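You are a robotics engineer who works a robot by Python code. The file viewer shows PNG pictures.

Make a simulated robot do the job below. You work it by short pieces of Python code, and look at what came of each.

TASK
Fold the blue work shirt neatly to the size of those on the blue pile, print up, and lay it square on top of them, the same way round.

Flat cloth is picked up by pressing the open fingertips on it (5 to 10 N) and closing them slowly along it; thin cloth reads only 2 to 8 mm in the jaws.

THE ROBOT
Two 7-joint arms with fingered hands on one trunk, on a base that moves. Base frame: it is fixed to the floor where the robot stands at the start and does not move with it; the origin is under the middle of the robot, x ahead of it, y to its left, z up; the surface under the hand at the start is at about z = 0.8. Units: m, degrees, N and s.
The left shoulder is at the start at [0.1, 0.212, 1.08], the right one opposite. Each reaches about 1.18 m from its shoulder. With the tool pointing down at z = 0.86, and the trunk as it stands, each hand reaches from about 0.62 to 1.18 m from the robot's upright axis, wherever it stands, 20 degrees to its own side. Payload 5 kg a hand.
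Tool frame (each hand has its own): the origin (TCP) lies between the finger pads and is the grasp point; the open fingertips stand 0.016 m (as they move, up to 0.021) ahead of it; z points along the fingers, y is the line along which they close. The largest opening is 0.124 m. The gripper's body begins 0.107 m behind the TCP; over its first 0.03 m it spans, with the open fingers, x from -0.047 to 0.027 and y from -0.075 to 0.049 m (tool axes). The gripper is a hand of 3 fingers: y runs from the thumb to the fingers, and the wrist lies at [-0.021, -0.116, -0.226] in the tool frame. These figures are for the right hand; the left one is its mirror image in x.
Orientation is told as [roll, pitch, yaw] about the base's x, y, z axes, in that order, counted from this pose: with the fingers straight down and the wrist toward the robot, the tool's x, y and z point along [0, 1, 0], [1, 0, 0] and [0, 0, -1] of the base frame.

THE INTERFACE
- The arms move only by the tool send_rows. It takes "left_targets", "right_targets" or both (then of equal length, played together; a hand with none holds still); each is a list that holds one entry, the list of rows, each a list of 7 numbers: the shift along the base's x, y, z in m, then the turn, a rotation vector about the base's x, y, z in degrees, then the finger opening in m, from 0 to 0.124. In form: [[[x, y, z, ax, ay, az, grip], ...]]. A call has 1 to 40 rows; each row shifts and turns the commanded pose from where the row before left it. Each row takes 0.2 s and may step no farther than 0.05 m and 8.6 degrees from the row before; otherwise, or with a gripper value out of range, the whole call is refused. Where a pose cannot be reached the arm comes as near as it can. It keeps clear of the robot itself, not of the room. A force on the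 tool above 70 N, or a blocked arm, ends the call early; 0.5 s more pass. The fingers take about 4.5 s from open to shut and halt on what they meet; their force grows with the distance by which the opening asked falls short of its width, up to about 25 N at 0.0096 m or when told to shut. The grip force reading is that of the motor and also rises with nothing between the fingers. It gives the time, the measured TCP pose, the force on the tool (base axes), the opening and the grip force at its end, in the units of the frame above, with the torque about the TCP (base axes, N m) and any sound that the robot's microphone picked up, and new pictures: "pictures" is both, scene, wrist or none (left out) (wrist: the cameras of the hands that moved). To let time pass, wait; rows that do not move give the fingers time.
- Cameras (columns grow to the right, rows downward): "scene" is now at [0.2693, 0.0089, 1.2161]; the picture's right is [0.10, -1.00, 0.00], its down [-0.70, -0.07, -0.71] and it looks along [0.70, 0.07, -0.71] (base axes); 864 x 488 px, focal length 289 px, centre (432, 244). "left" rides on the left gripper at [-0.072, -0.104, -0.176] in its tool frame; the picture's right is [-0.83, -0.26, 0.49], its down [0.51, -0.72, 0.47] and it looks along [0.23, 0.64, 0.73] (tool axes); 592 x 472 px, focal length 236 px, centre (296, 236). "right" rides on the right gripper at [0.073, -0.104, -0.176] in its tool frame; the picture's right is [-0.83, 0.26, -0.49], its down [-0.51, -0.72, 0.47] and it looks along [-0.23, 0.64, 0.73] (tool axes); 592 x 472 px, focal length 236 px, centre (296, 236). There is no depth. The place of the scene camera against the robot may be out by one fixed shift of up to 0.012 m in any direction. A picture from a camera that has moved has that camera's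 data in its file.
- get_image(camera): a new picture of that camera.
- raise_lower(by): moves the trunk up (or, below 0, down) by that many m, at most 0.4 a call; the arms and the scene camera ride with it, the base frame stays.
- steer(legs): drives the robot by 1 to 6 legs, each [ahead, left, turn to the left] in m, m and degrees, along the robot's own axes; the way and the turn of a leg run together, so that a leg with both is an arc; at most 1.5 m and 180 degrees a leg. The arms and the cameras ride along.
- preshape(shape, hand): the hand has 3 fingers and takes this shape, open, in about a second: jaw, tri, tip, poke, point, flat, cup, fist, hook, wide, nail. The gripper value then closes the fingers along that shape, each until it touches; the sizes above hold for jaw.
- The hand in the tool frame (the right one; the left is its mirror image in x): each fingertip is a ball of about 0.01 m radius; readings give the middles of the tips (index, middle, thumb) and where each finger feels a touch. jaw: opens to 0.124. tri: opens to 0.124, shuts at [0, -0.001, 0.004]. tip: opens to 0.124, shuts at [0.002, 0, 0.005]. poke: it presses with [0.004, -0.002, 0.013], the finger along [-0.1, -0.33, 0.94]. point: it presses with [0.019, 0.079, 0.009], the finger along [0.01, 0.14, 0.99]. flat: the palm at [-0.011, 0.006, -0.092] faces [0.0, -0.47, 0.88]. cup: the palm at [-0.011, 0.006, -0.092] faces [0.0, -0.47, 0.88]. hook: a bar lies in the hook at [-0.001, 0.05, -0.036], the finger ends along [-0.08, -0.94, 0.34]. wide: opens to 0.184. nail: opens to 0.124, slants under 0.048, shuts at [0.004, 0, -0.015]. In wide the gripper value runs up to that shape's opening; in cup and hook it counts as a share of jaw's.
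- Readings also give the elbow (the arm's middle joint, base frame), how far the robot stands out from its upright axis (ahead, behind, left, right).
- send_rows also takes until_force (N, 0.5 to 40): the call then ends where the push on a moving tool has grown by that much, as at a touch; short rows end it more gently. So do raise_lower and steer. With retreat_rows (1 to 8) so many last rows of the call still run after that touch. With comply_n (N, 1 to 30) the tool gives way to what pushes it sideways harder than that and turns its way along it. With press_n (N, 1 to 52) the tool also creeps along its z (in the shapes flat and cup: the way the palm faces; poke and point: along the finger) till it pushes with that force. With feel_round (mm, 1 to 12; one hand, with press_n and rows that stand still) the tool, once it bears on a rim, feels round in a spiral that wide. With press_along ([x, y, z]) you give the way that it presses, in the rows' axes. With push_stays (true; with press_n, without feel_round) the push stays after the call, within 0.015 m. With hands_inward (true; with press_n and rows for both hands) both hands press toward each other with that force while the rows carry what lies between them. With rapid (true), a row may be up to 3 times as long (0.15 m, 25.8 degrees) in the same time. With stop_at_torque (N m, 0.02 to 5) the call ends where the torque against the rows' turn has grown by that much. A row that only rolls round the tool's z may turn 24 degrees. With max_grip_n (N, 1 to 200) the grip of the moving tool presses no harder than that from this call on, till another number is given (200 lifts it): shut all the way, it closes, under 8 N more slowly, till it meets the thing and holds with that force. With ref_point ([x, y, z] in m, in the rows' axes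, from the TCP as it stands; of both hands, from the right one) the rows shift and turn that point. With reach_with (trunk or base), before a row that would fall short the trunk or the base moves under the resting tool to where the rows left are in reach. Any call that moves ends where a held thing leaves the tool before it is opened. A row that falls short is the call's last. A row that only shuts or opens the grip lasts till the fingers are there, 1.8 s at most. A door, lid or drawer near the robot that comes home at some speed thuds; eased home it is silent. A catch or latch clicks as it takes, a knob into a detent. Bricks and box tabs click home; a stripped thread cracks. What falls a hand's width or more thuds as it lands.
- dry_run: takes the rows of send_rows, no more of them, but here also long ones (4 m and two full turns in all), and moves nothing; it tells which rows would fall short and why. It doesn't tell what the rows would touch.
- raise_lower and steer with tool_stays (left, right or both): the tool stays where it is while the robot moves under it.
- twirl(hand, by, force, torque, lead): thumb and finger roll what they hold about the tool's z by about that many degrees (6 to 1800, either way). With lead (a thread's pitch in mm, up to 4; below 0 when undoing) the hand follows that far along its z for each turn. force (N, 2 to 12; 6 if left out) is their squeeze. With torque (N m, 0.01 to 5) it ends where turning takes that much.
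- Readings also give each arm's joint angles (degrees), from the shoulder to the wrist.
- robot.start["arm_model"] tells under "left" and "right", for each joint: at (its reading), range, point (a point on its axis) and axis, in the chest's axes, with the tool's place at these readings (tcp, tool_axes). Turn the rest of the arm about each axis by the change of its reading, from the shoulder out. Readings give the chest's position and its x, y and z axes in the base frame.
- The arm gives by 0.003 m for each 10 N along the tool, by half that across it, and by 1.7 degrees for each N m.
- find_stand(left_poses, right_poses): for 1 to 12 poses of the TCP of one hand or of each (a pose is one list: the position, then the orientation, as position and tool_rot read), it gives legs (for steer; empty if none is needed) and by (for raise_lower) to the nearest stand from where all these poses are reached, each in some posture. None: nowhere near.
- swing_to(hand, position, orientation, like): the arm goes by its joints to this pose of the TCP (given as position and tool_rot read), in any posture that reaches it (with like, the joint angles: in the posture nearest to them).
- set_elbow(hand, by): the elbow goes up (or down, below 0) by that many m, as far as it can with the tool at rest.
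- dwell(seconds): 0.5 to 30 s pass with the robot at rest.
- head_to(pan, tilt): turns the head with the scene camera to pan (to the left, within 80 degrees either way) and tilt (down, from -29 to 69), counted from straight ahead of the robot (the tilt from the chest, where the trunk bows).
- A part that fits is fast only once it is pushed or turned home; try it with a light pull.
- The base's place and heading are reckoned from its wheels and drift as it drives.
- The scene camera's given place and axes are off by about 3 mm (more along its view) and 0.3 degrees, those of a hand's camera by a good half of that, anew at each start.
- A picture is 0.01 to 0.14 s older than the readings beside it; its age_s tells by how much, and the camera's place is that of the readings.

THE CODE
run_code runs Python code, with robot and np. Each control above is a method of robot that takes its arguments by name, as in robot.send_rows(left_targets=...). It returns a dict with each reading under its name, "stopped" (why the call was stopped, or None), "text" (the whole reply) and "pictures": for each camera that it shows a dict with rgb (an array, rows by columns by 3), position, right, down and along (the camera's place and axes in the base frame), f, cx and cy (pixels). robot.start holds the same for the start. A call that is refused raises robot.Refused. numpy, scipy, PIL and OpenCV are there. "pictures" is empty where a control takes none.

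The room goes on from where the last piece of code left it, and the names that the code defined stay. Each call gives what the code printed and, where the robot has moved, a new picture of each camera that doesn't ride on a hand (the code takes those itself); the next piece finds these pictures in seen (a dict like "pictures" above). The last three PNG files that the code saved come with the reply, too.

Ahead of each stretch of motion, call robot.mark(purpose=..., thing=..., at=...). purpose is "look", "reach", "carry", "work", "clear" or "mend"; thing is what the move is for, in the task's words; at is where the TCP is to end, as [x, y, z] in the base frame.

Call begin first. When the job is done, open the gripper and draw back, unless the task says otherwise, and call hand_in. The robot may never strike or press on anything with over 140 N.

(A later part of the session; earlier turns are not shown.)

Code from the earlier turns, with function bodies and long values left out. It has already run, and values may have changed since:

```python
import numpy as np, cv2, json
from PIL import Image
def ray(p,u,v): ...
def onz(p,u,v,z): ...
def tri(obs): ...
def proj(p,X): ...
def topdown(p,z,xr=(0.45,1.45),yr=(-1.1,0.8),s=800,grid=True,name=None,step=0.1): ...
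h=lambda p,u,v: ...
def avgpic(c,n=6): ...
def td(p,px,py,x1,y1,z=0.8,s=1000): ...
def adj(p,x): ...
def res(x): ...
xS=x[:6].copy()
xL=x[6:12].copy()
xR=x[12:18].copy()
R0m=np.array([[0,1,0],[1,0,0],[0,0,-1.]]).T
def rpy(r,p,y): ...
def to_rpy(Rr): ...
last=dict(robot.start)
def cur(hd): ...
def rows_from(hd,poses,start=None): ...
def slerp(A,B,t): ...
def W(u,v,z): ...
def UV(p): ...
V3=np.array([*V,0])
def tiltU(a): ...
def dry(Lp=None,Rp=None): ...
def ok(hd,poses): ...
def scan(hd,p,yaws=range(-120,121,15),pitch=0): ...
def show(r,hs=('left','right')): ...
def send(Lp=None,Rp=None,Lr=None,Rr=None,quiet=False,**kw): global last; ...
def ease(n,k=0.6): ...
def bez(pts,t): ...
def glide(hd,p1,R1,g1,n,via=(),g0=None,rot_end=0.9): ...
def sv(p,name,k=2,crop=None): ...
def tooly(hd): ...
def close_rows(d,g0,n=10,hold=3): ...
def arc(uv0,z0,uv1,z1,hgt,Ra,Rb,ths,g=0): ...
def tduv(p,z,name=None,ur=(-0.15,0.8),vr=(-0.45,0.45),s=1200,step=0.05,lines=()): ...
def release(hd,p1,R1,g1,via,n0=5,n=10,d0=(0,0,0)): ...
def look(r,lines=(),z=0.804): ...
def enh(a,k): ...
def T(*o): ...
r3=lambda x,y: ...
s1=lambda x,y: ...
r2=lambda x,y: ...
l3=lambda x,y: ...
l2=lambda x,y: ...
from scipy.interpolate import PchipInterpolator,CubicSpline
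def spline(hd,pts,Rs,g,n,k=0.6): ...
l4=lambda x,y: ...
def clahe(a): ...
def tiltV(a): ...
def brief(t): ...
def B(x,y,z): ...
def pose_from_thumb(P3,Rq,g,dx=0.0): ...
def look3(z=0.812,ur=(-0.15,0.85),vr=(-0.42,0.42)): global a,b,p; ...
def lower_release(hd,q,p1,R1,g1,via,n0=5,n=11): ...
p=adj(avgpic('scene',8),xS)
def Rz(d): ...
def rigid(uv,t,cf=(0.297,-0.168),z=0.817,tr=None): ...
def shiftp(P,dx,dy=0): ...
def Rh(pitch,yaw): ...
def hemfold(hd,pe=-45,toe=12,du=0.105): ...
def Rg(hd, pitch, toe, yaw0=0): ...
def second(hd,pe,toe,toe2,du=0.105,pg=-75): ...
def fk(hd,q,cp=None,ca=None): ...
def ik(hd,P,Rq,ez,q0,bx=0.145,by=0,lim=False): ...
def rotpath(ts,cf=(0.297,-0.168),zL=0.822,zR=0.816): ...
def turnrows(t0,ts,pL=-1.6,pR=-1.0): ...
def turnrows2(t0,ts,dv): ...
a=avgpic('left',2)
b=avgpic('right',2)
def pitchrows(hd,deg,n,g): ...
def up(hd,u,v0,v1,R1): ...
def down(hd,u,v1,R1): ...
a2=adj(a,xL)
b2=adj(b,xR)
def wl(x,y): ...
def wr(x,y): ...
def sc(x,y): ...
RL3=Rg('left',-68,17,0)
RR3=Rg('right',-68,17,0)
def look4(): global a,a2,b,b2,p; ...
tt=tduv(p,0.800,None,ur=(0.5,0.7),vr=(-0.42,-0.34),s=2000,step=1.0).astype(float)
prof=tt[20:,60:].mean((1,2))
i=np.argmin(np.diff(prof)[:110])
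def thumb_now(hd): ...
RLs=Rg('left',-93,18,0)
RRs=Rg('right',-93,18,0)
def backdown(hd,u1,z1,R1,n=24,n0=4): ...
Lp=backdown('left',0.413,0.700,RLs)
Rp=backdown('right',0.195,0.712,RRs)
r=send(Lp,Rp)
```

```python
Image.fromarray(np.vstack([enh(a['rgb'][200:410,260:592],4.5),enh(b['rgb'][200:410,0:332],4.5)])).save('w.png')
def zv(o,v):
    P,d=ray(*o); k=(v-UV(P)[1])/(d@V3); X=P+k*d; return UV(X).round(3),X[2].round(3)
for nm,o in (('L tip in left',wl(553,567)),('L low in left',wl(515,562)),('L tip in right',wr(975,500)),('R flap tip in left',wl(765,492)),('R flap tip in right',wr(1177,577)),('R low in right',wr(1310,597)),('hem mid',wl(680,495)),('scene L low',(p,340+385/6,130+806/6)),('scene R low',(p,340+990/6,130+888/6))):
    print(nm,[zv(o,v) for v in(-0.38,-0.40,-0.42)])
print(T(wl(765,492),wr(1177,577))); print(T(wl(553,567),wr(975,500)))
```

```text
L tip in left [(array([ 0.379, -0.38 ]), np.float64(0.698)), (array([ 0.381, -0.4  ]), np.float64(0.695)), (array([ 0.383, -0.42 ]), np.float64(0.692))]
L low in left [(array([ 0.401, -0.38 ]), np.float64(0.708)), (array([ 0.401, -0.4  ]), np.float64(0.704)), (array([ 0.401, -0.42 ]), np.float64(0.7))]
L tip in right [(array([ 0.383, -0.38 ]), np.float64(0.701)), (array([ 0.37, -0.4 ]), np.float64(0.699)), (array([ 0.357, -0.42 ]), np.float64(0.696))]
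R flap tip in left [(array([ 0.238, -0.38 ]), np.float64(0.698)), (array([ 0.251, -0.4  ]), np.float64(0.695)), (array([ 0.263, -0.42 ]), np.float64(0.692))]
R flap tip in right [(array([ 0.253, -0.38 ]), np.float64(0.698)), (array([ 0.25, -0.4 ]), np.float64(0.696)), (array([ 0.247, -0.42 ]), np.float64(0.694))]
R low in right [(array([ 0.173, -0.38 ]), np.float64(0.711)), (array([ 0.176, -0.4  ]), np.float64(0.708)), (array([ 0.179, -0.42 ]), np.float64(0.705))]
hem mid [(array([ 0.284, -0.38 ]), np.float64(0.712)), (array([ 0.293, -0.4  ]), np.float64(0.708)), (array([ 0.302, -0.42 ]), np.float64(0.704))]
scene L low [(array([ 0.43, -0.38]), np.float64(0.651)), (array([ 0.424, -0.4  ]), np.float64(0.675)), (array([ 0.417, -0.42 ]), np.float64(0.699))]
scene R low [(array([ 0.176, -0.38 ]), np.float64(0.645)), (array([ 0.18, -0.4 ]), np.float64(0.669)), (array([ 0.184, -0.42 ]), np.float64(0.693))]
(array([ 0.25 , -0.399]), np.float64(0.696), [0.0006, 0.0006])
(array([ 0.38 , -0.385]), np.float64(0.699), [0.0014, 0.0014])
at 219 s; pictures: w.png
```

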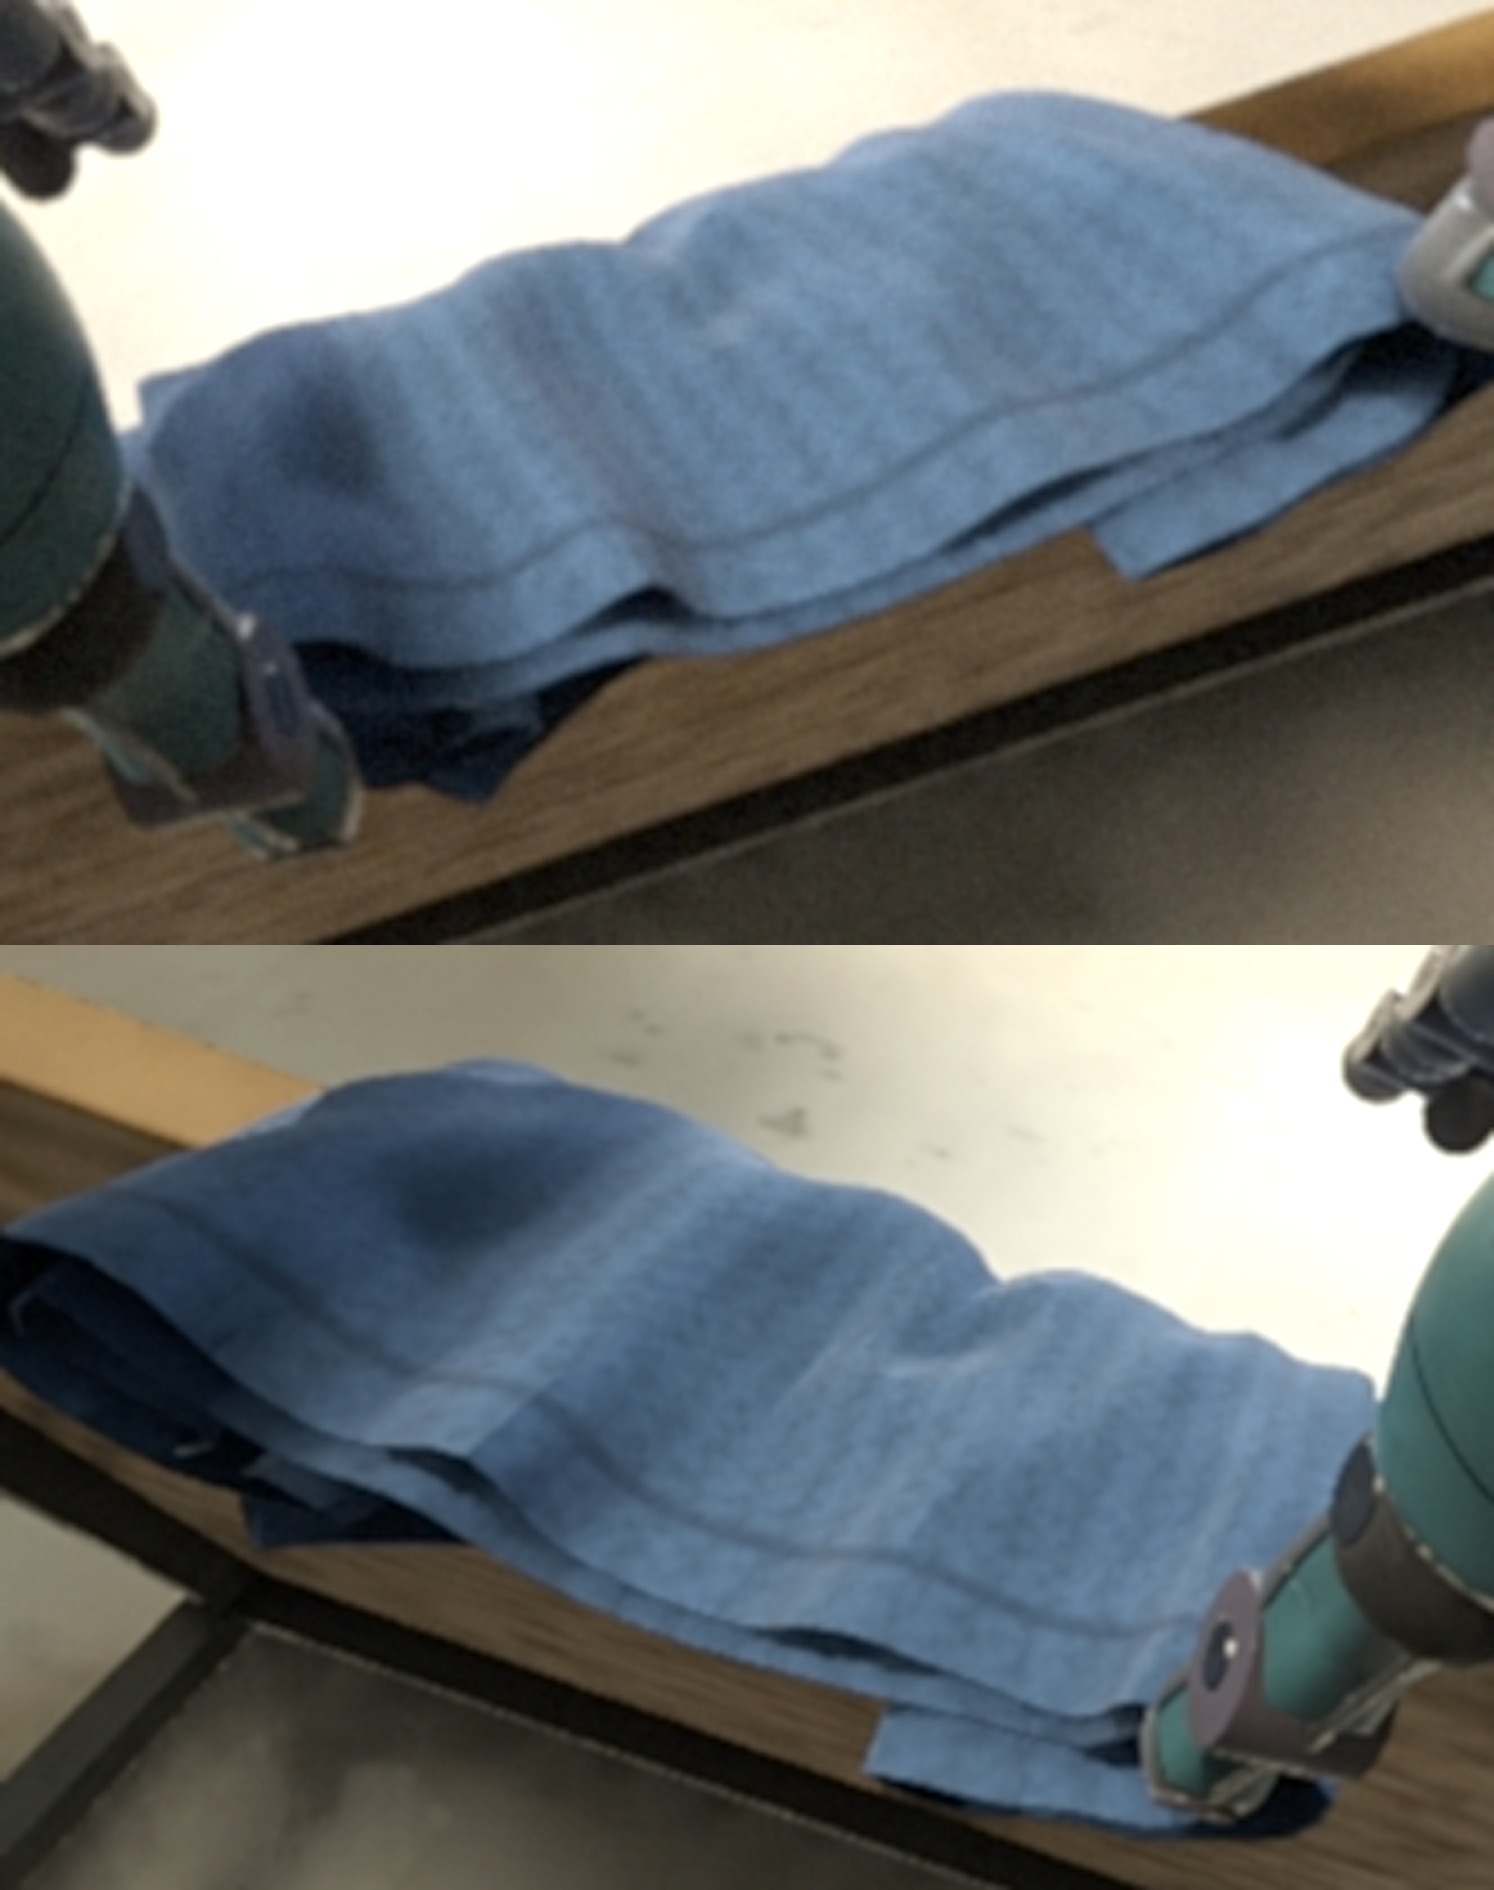

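```python
robot.mark(purpose="reach",thing="blue work shirt (all layers at the shoulders)",at=[float(x) for x in W(0.205,-0.43,0.81)])
import time
try:
    r=robot.preshape(shape='wide',hand='both'); last.update(r)
except robot.Refused as e:
    print('REF',e)
    for hd in('left','right'):
        r=robot.preshape(shape='wide',hand=hd); last.update(r)
show(r,['left','right']); print(last['left_shape'],last['right_shape'])
for hd in('left','right'): t=thumb_now(hd); print(hd,UV(t).round(3),t[2].round(3))
look4()
```

```text
REF no such shape or hand
t 220.8 stopped None
left [0.5236, 0.1419, 0.7704] uv [ 0.4149 -0.4575] [161.7, -87.1, 176.8] F [-3.9, -4.4, -1.1] open 0.1832 ff 0.1 tips [[-0.0085, 0.1005, -0.019], [0.0146, 0.1026, -0.0177], [-0.0005, -0.1029, -0.0189]]
right [0.5101, -0.0786, 0.7823] uv [ 0.194  -0.4581] [-169.0, -87.1, -176.7] F [0.3, 1.4, 1.3] open 0.1775 ff 0.0 tips [[0.0091, 0.0996, -0.018], [-0.0151, 0.0999, -0.017], [-0.0003, -0.1024, -0.0182]]
wide wide
left [ 0.42 -0.47] 0.667
right [ 0.189 -0.47 ] 0.679
at 221 s; pictures: scene, s.png, t.png, w.png
```

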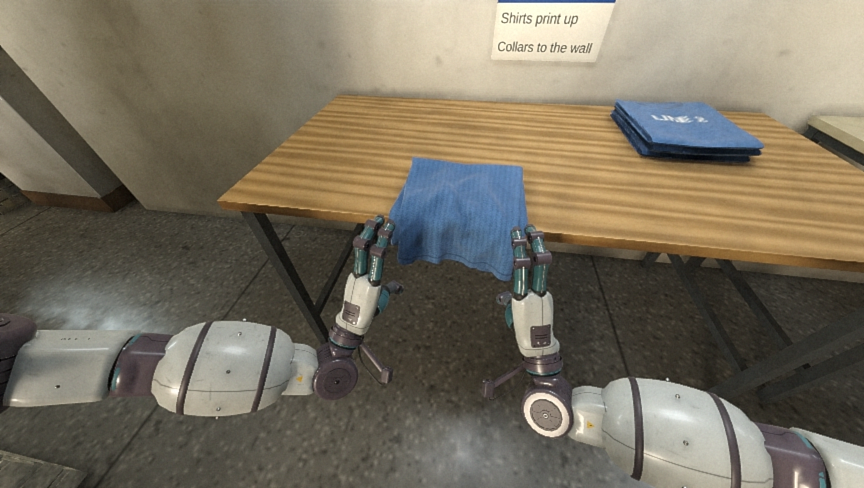

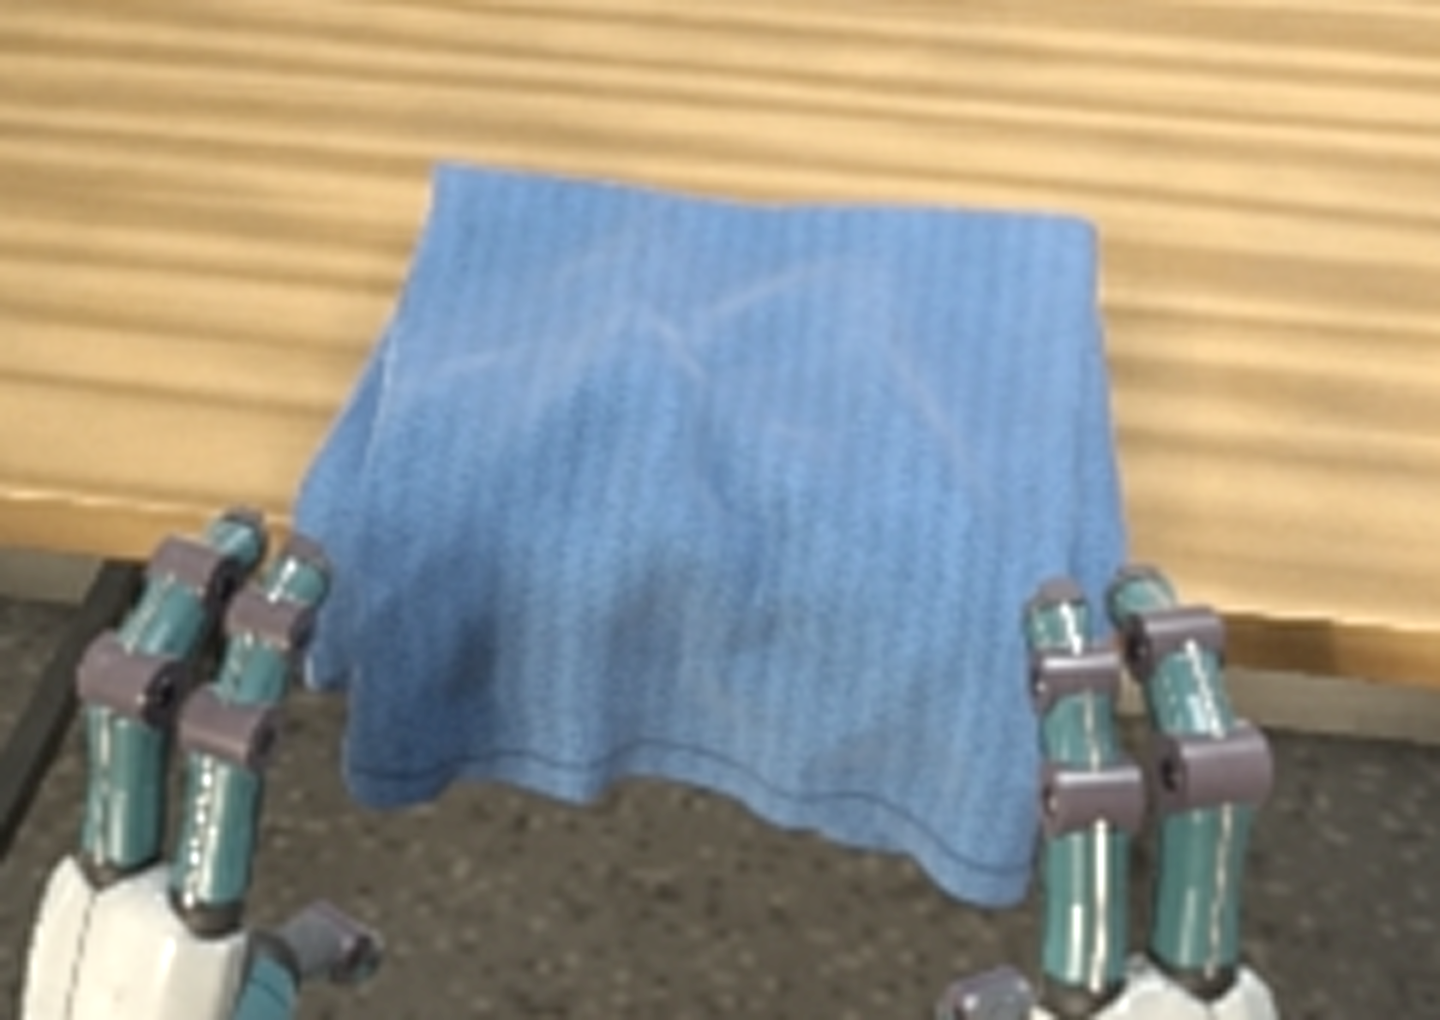

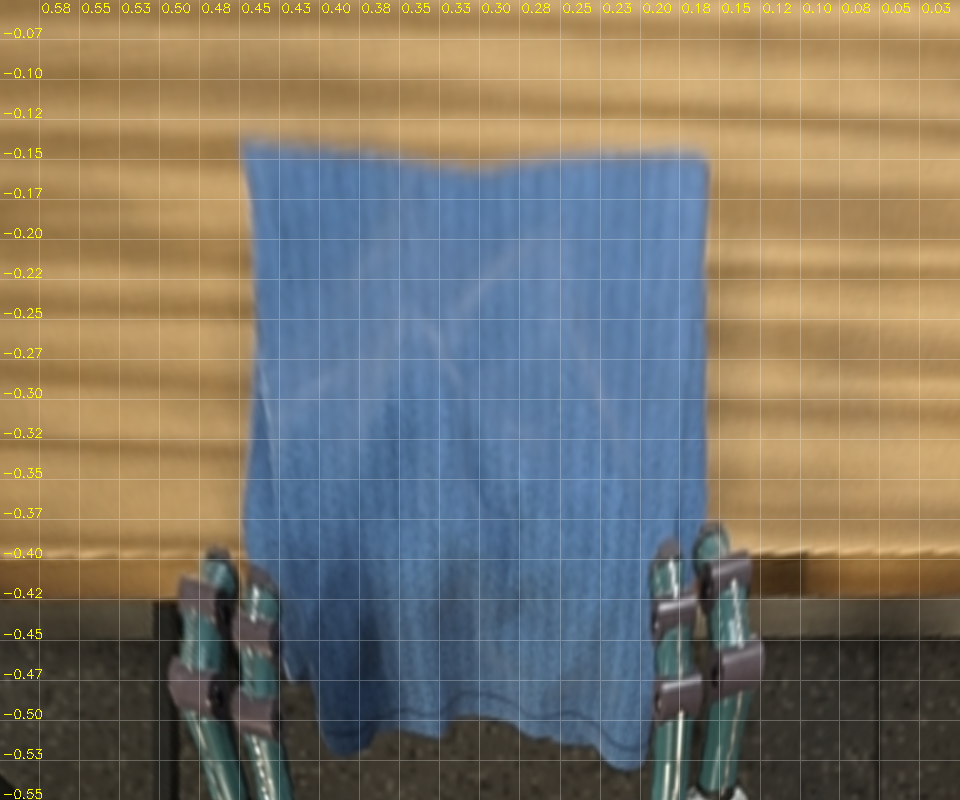

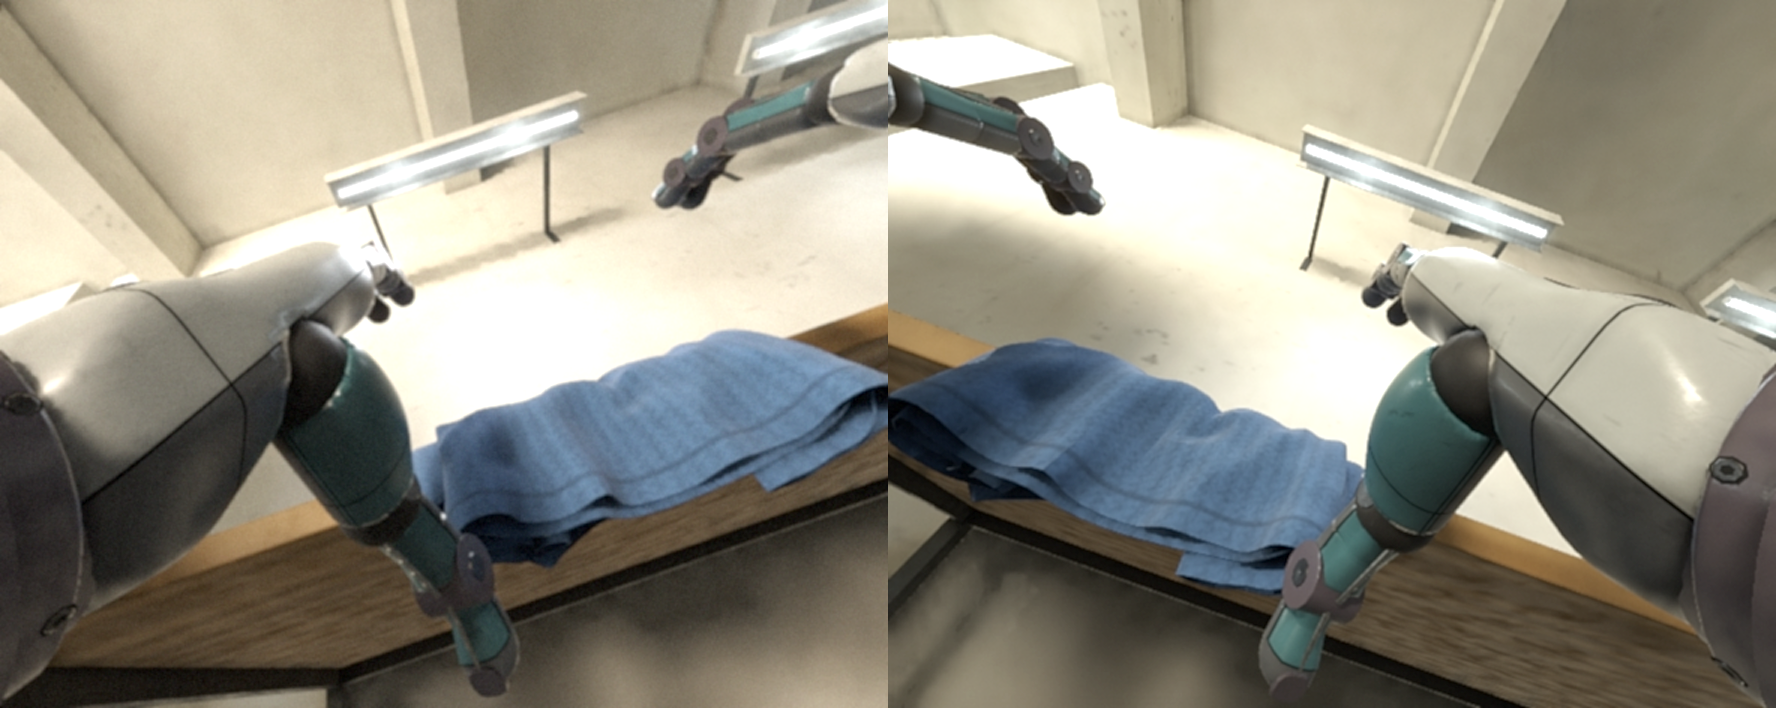

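```python
def toolpt(hd,o,x0):
    P,d=ray(*o); Pt,Rq=cur(hd); M=Rq.as_matrix()@R0m
    pl=M.T@(P-Pt); dl=M.T@d; k=(x0-pl[0])/dl[0]; return (pl+k*dl).round(3)
print('wide tip',toolpt('left',wl(487,665),0.0))
print('wide IP',toolpt('left',wl(476,567),-0.009),toolpt('left',wl(455,585),0.0))
print('wide MCP',toolpt('left',wl(385,510),0.0))
print('base',toolpt('left',wl(315,370),0.0))
print('jaw tip',toolpt('left',wl(490,567),0.0),'IP',toolpt('left',wl(484,535),-0.009),toolpt('left',wl(462,550),0.0),'MCP',toolpt('left',wl(408,505),0.0))
print(T(wl(476,567),sc(2*(340+330/6),2*(130+945/6))))
```

```text
wide tip [ 0.    -0.108 -0.024]
wide IP [-0.009 -0.079 -0.03 ] [ 0.    -0.083 -0.034]
wide MCP [ 0.    -0.06  -0.072]
base [ 0.    -0.014 -0.102]
jaw tip [ 0.    -0.075  0.007] IP [-0.009 -0.066 -0.012] [ 0.    -0.069 -0.019] MCP [ 0.    -0.056 -0.056]
(array([ 0.42 , -0.482]), np.float64(0.691), [0.0038, 0.0038])
at 221 s; pictures: none, as the robot has not moved
```

```python
def tiploc(g):
    if g<=0.124: return np.array([0,-(0.0105+g/2),0.004-0.002*g/0.124])
    k=(g-0.124)/0.06; return np.array([0,-0.0725-0.0305*k,0.002-0.021*k**1.3])
def pft(Tt,Rq,g): return np.array(Tt)-Rq.apply(R0m@tiploc(g))
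UT={'left':0.399,'right':0.206}
def insert(hd):
    R1=Rg(hd,-104,14,0); u=UT[hd]
    P1=pft(W(u,-0.360,0.654),R1,0.184)
    out=glide(hd,P1,R1,0.184,10,via=[cur(hd)[0]+(P1-cur(hd)[0])*np.array([0.25,0.7,0.9])],rot_end=0.6)
    P2=pft(W(u,-0.350,0.702),R1,0.124)
    n=10
    for i in range(1,n+1): out.append((P1+(P2-P1)*(i/n)**1.5,R1,0.184-0.06*i/n))
    return out
Lp=insert('left'); Rp=insert('right')
for q in Lp[::2]+[Lp[-1]]: print(UV(q[0]).round(3),q[0][2].round(3),round(q[2],3))
print(brief(dry(Lp,Rp)))
```

```text
[ 0.413 -0.455] 0.769 0.184
[ 0.407 -0.443] 0.766 0.184
[ 0.401 -0.423] 0.762 0.184
[ 0.397 -0.398] 0.76 0.184
[ 0.395 -0.375] 0.759 0.184
[ 0.395 -0.367] 0.759 0.178
[ 0.395 -0.367] 0.761 0.166
[ 0.396 -0.368] 0.763 0.154
[ 0.397 -0.368] 0.766 0.142
[ 0.399 -0.369] 0.77 0.13
[ 0.399 -0.369] 0.772 0.124
['every row is in reach']
at 221 s; pictures: scene
```

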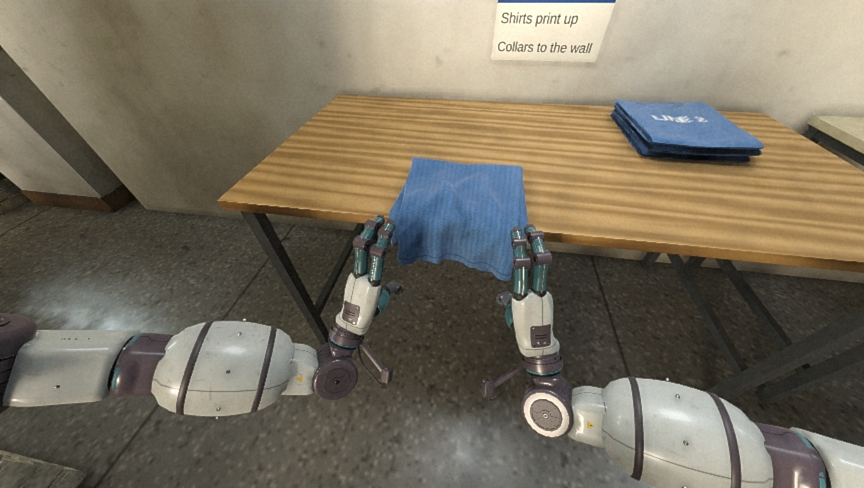

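```python
r=send(Lp,Rp)
print(r['left_joint angles'],r['right_joint angles'])
for hd in('left','right'): t=thumb_now(hd); print(hd,UV(t).round(3),t[2].round(3))
look4()
```

```text
t 226.9 stopped None
left [0.611, 0.1215, 0.7719] uv [ 0.3997 -0.369 ] [166.3, -75.8, 176.3] F [-3.7, -5.0, -1.5] open 0.1271 ff 2.4 tips [[-0.0077, 0.0721, 0.004], [0.0152, 0.0732, 0.0037], [-0.0004, -0.0737, 0.0024]]
right [0.5997, -0.0718, 0.7716] uv [ 0.206 -0.369] [-166.0, -75.8, 176.9] F [0.1, 1.3, 0.8] open 0.131 ff 1.1 tips [[0.0089, 0.0706, 0.0043], [-0.0149, 0.0716, 0.0045], [0.0002, -0.0724, 0.0012]]
[89.8, 43.9, -100.6, 96.3, -98.8, -89.6, 138.4] [78.3, 41.2, -86.4, 98.4, -102.8, -84.2, 129.0]
left [ 0.399 -0.349] 0.701
right [ 0.207 -0.35 ] 0.702
at 229 s; pictures: scene, s.png, t.png, w.png
```

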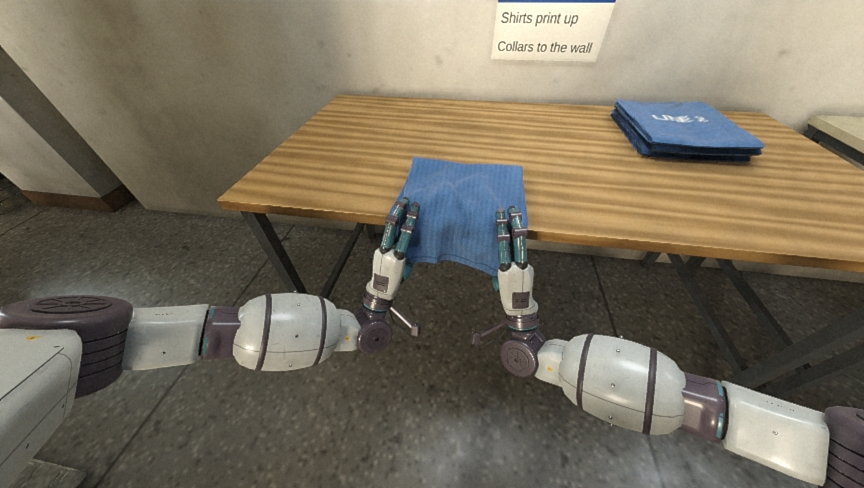

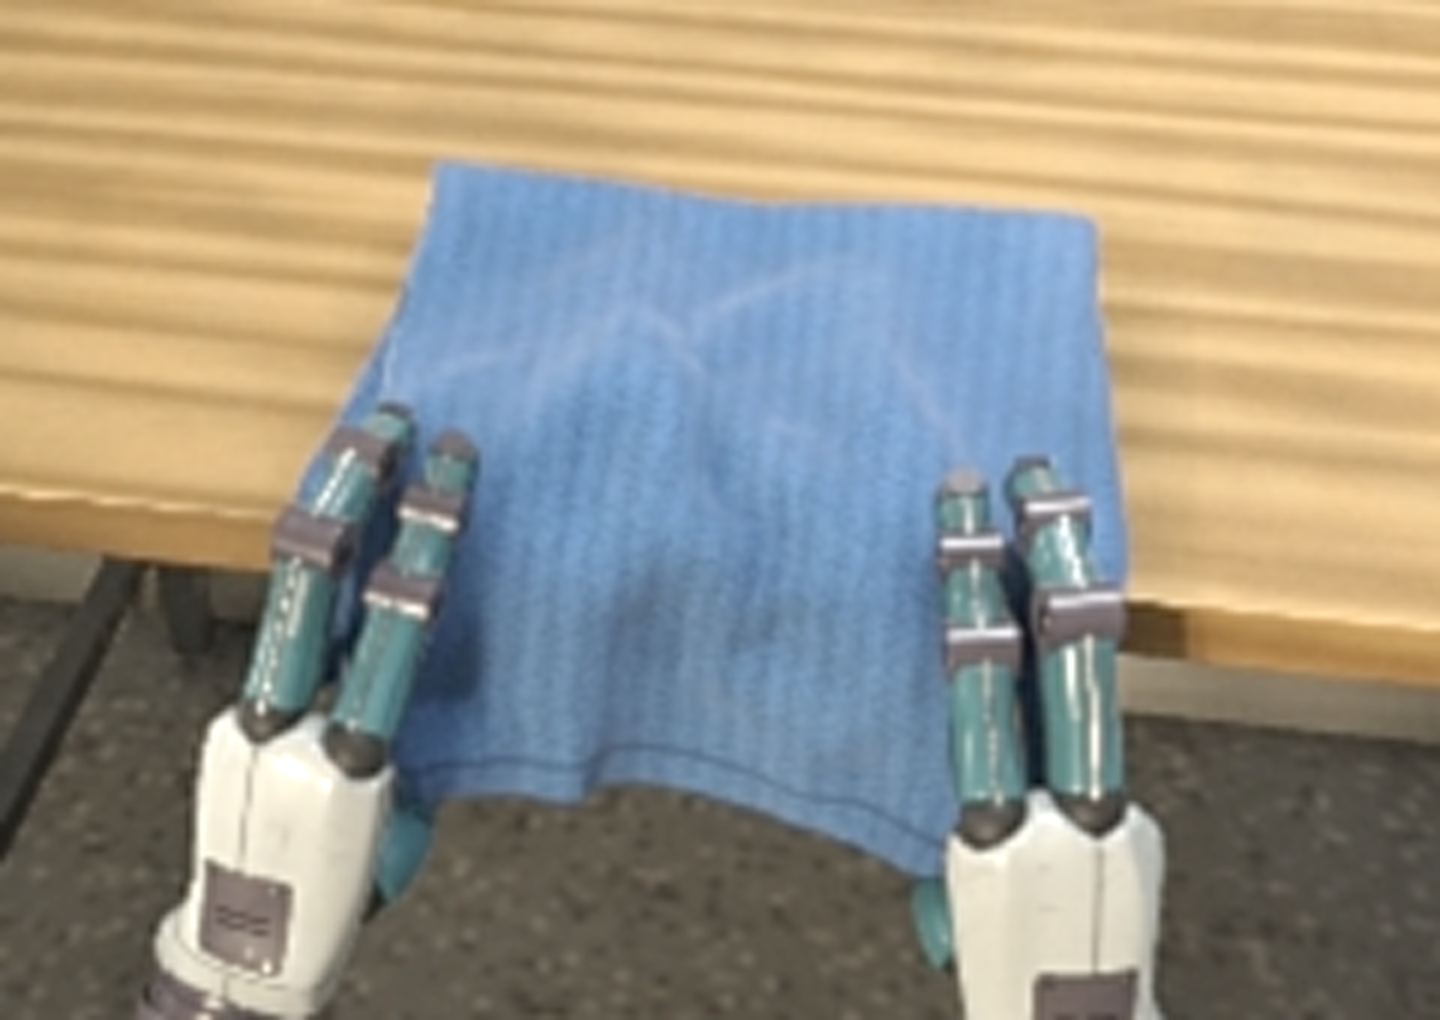

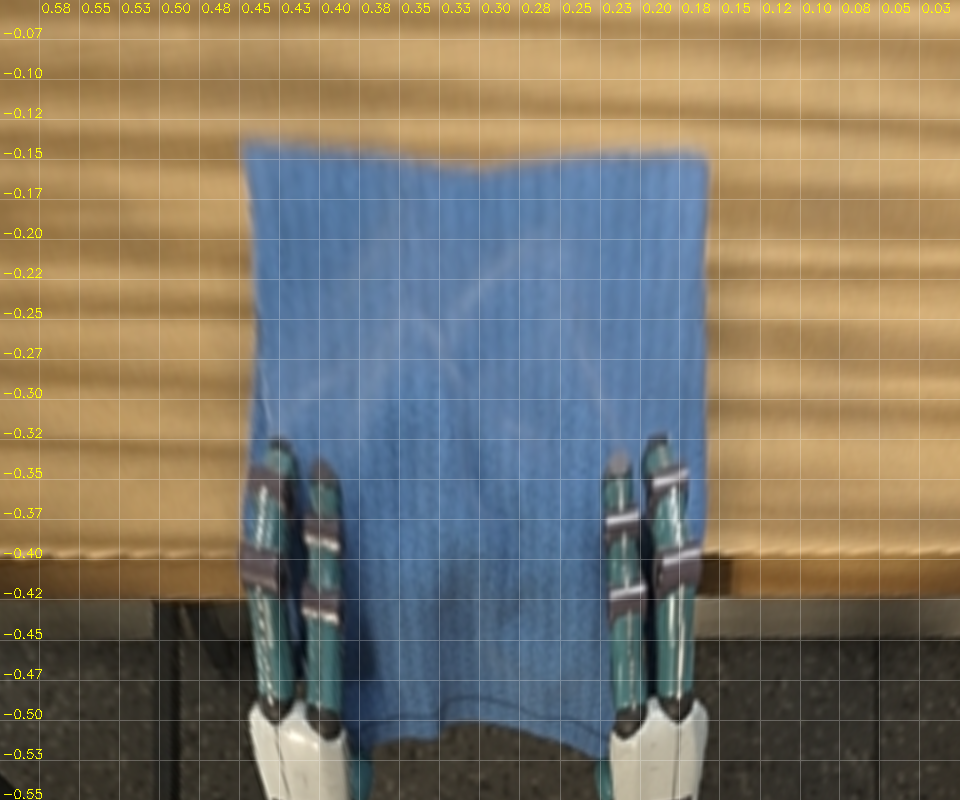

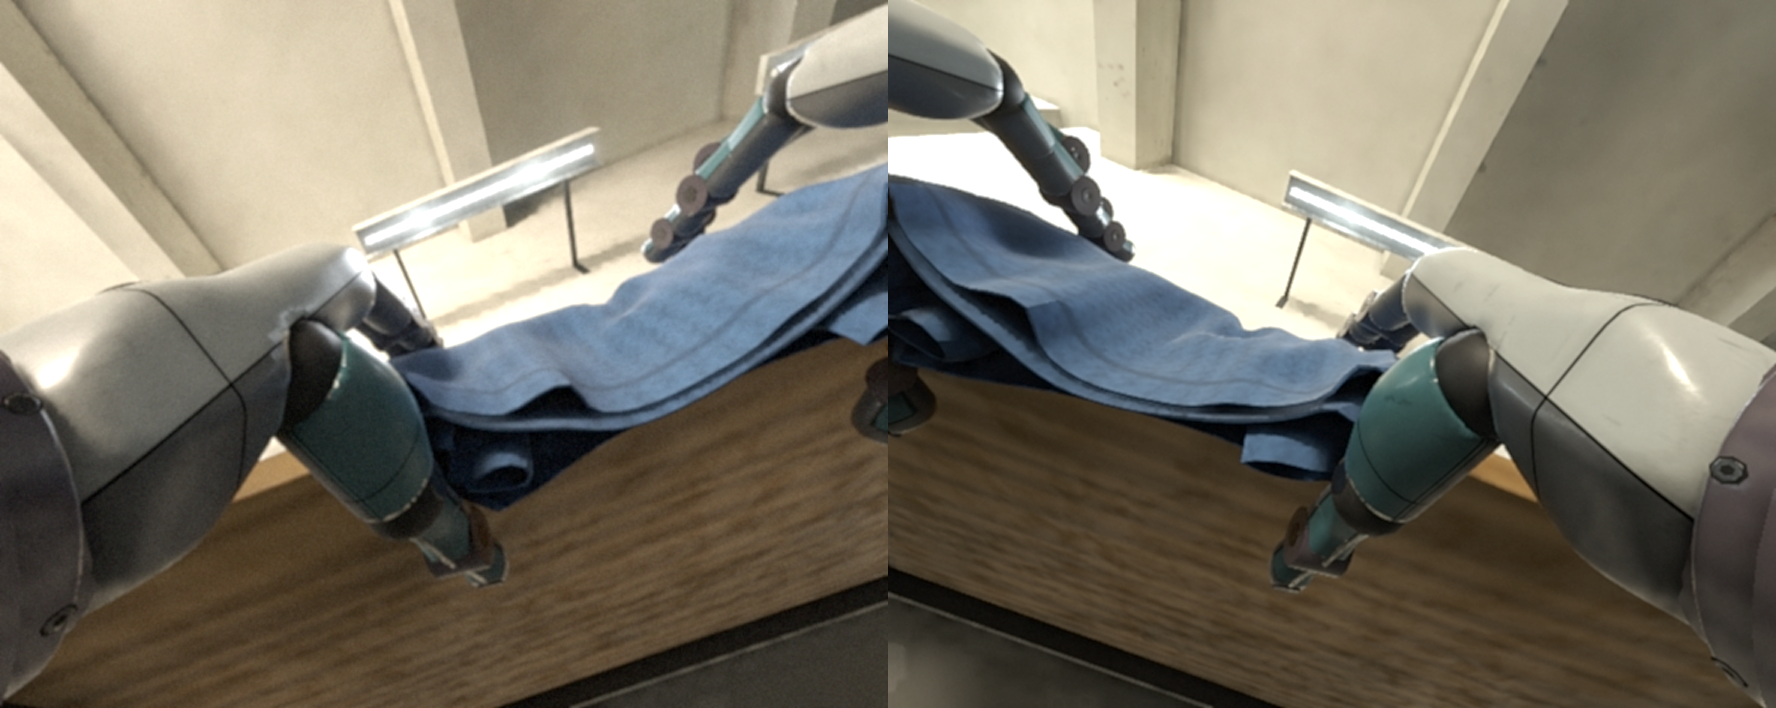

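```python
def sweep(hd,n=14):
    u=UT[hd]; pts=np.array([(-0.350,0.702),(-0.366,0.717),(-0.389,0.734),(-0.409,0.753),(-0.422,0.773),(-0.427,0.789)])
    d=np.r_[0,np.cumsum(np.linalg.norm(np.diff(pts,axis=0),axis=1))]; cs=CubicSpline(d/d[-1],pts)
    out=[]
    for i,t in enumerate(ease(n,0.4)):
        g=0.124-0.074*(i+1)/n; Rq=Rg(hd,-104+9*t,14,0); v,z=cs(t)
        out.append((pft(W(u,v,z),Rq,g+0.004),Rq,g))
    return out
Lp=sweep('left'); Rp=sweep('right')
print(brief(dry(Lp,Rp)))
r=send(Lp,Rp)
for hd in('left','right'): t=thumb_now(hd); print(hd,UV(t).round(3),t[2].round(3))
look4()
```

```text
['every row is in reach']
t 235.0 stopped None
left [0.5466, 0.1253, 0.8262] uv [ 0.3997 -0.4336] [167.5, -84.9, 175.4] F [-4.1, -4.5, -1.3] open 0.0545 ff 7.4 tips [[-0.0079, 0.0362, 0.0053], [0.016, 0.0353, 0.0053], [0.0005, -0.0393, 0.0039]]
right [0.5356, -0.0699, 0.8264] uv [ 0.2042 -0.4331] [-166.1, -84.9, 176.4] F [0.3, 1.1, 0.8] open 0.0505 ff 0.0 tips [[0.008, 0.0356, 0.005], [-0.0162, 0.0341, 0.0048], [-0.0004, -0.0376, 0.004]]
left [ 0.399 -0.426] 0.787
right [ 0.205 -0.426] 0.789
at 236 s; pictures: scene, s.png, t.png, w.png
```

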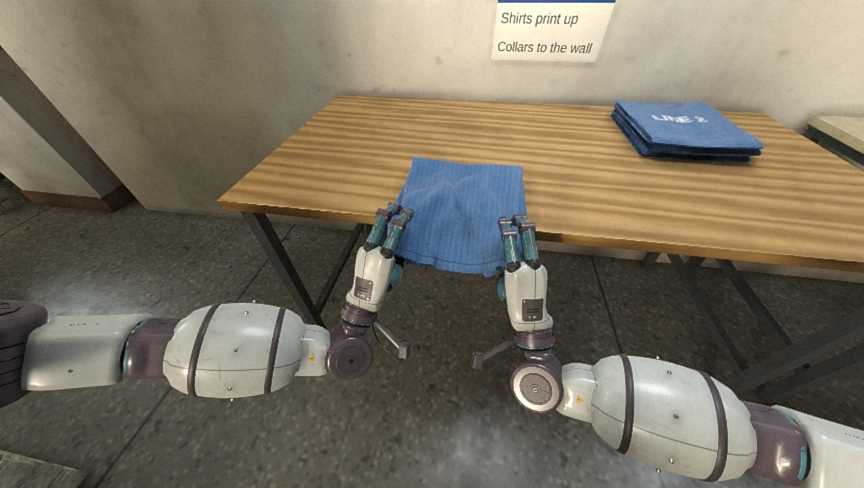

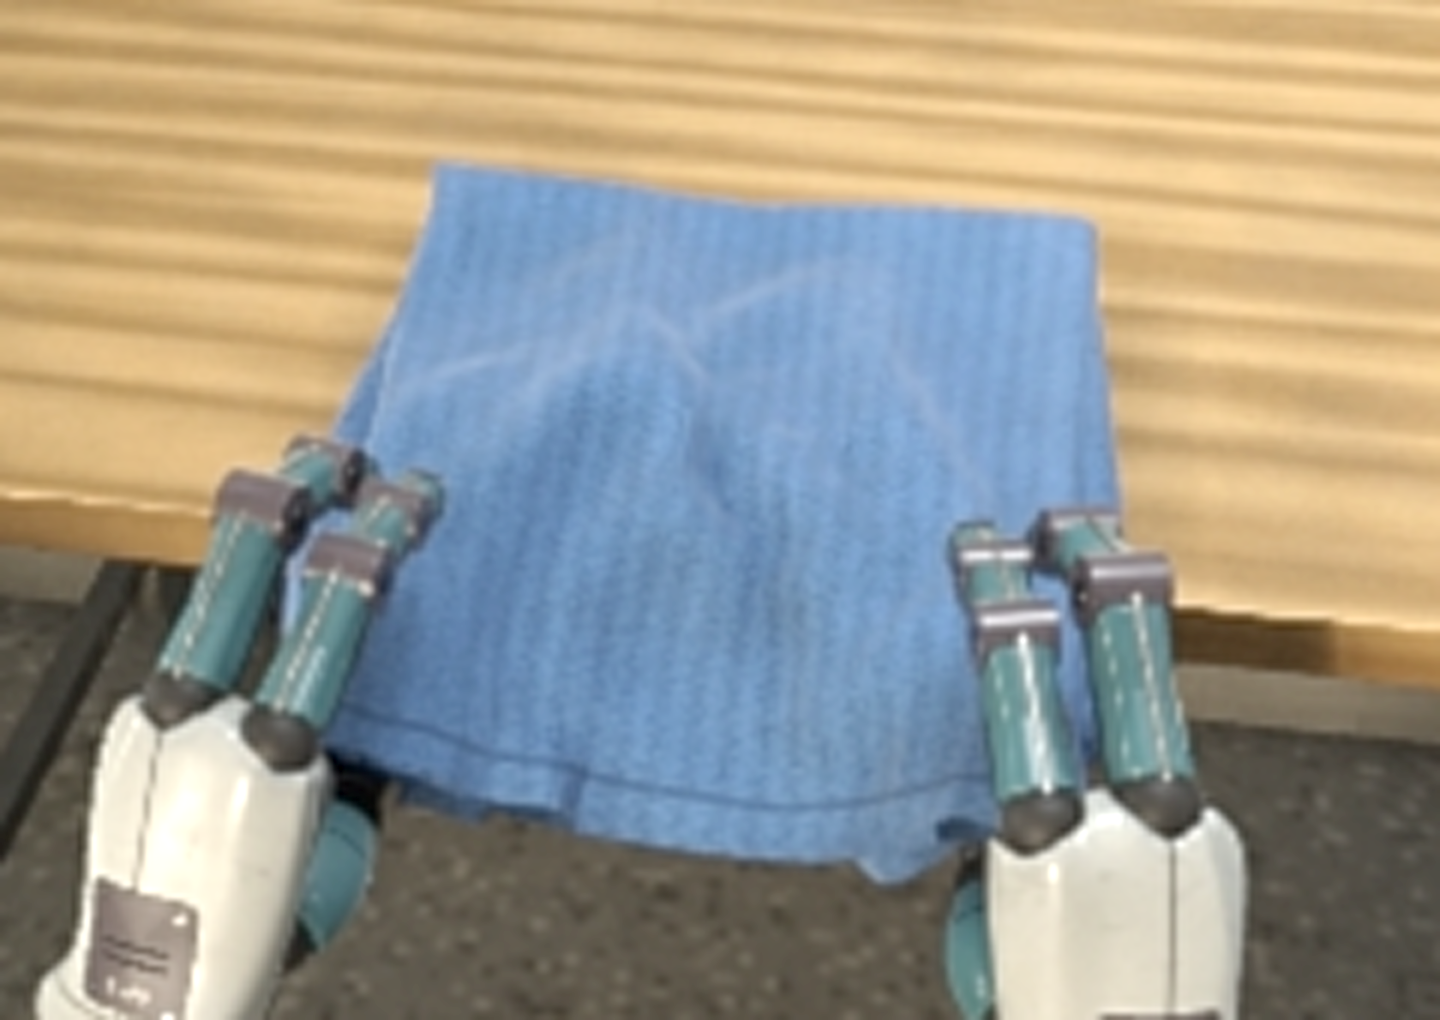

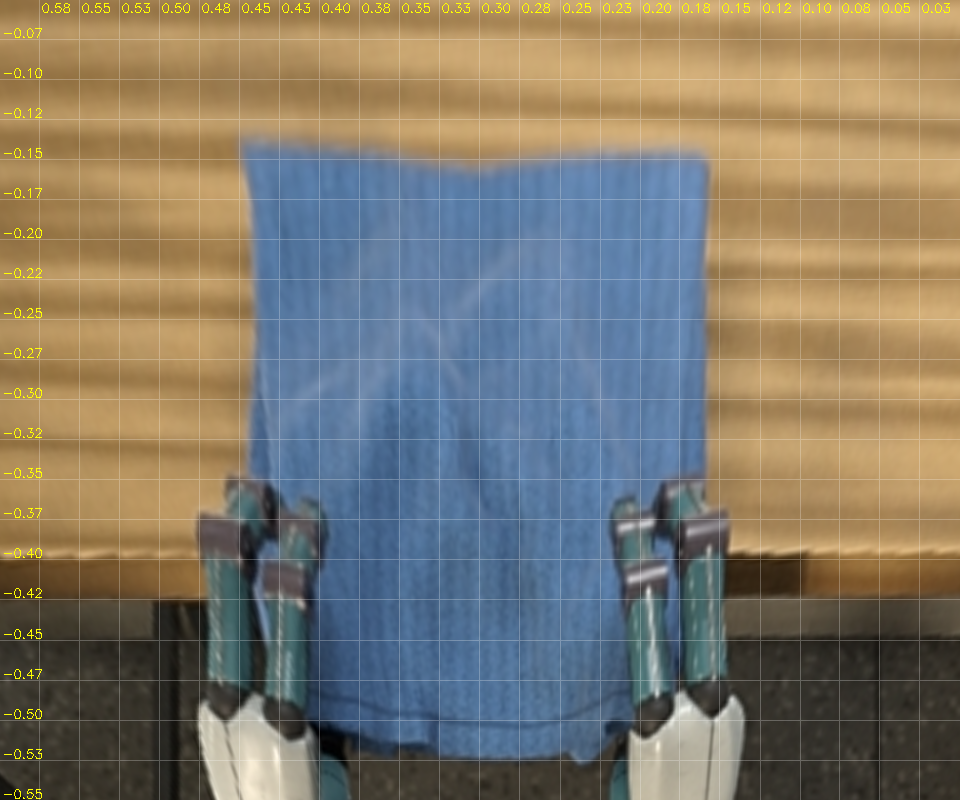

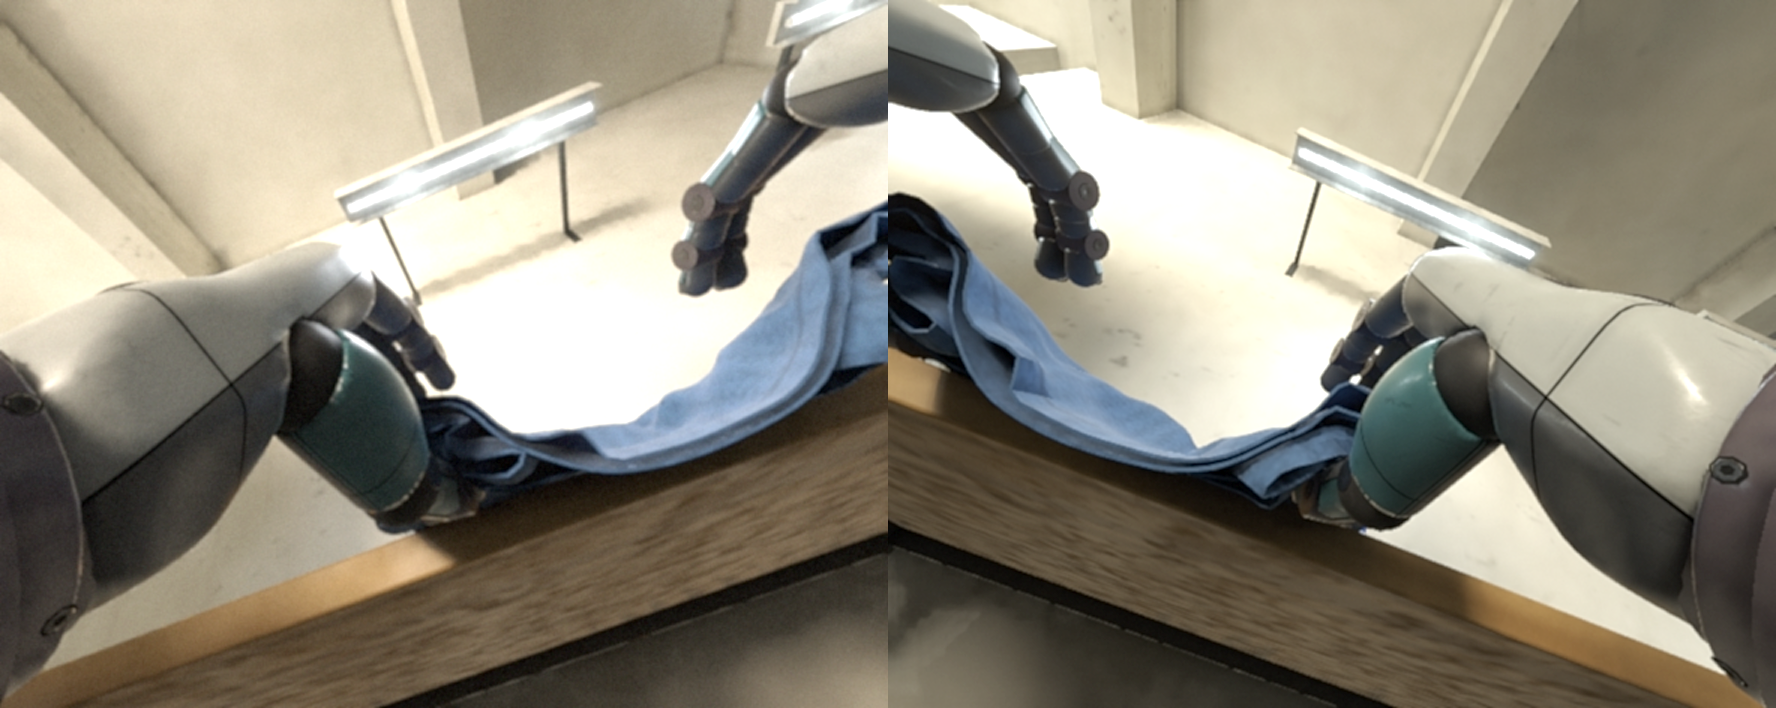

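```python
def brt(x,k,gam=0.5):
    x=cv2.resize(x,None,fx=k,fy=k,interpolation=cv2.INTER_CUBIC).astype(float).clip(0,255)
    return np.clip((x/255)**gam*255,0,255).astype(np.uint8)
a=avgpic('left',8); b=avgpic('right',8); a2=adj(a,xL); b2=adj(b,xR)
Image.fromarray(np.vstack([brt(a['rgb'][120:370,240:592],4.2),brt(b['rgb'][120:370,0:352],4.2)])).save('w.png')
```

```text
at 236 s; pictures: none, as the robot has not moved
```

View w.png

```text
The path w.png is not an absolute path, it should start with `/`. Maybe you meant /w.png?
```

```python
import os; print(os.getcwd())
Image.fromarray(np.vstack([brt(a['rgb'][120:370,240:592],4.2),brt(b['rgb'][120:370,0:352],4.2)])).save('z1.png')
```

```text
/workdir/runs/start0
at 236 s; pictures: none, as the robot has not moved
```

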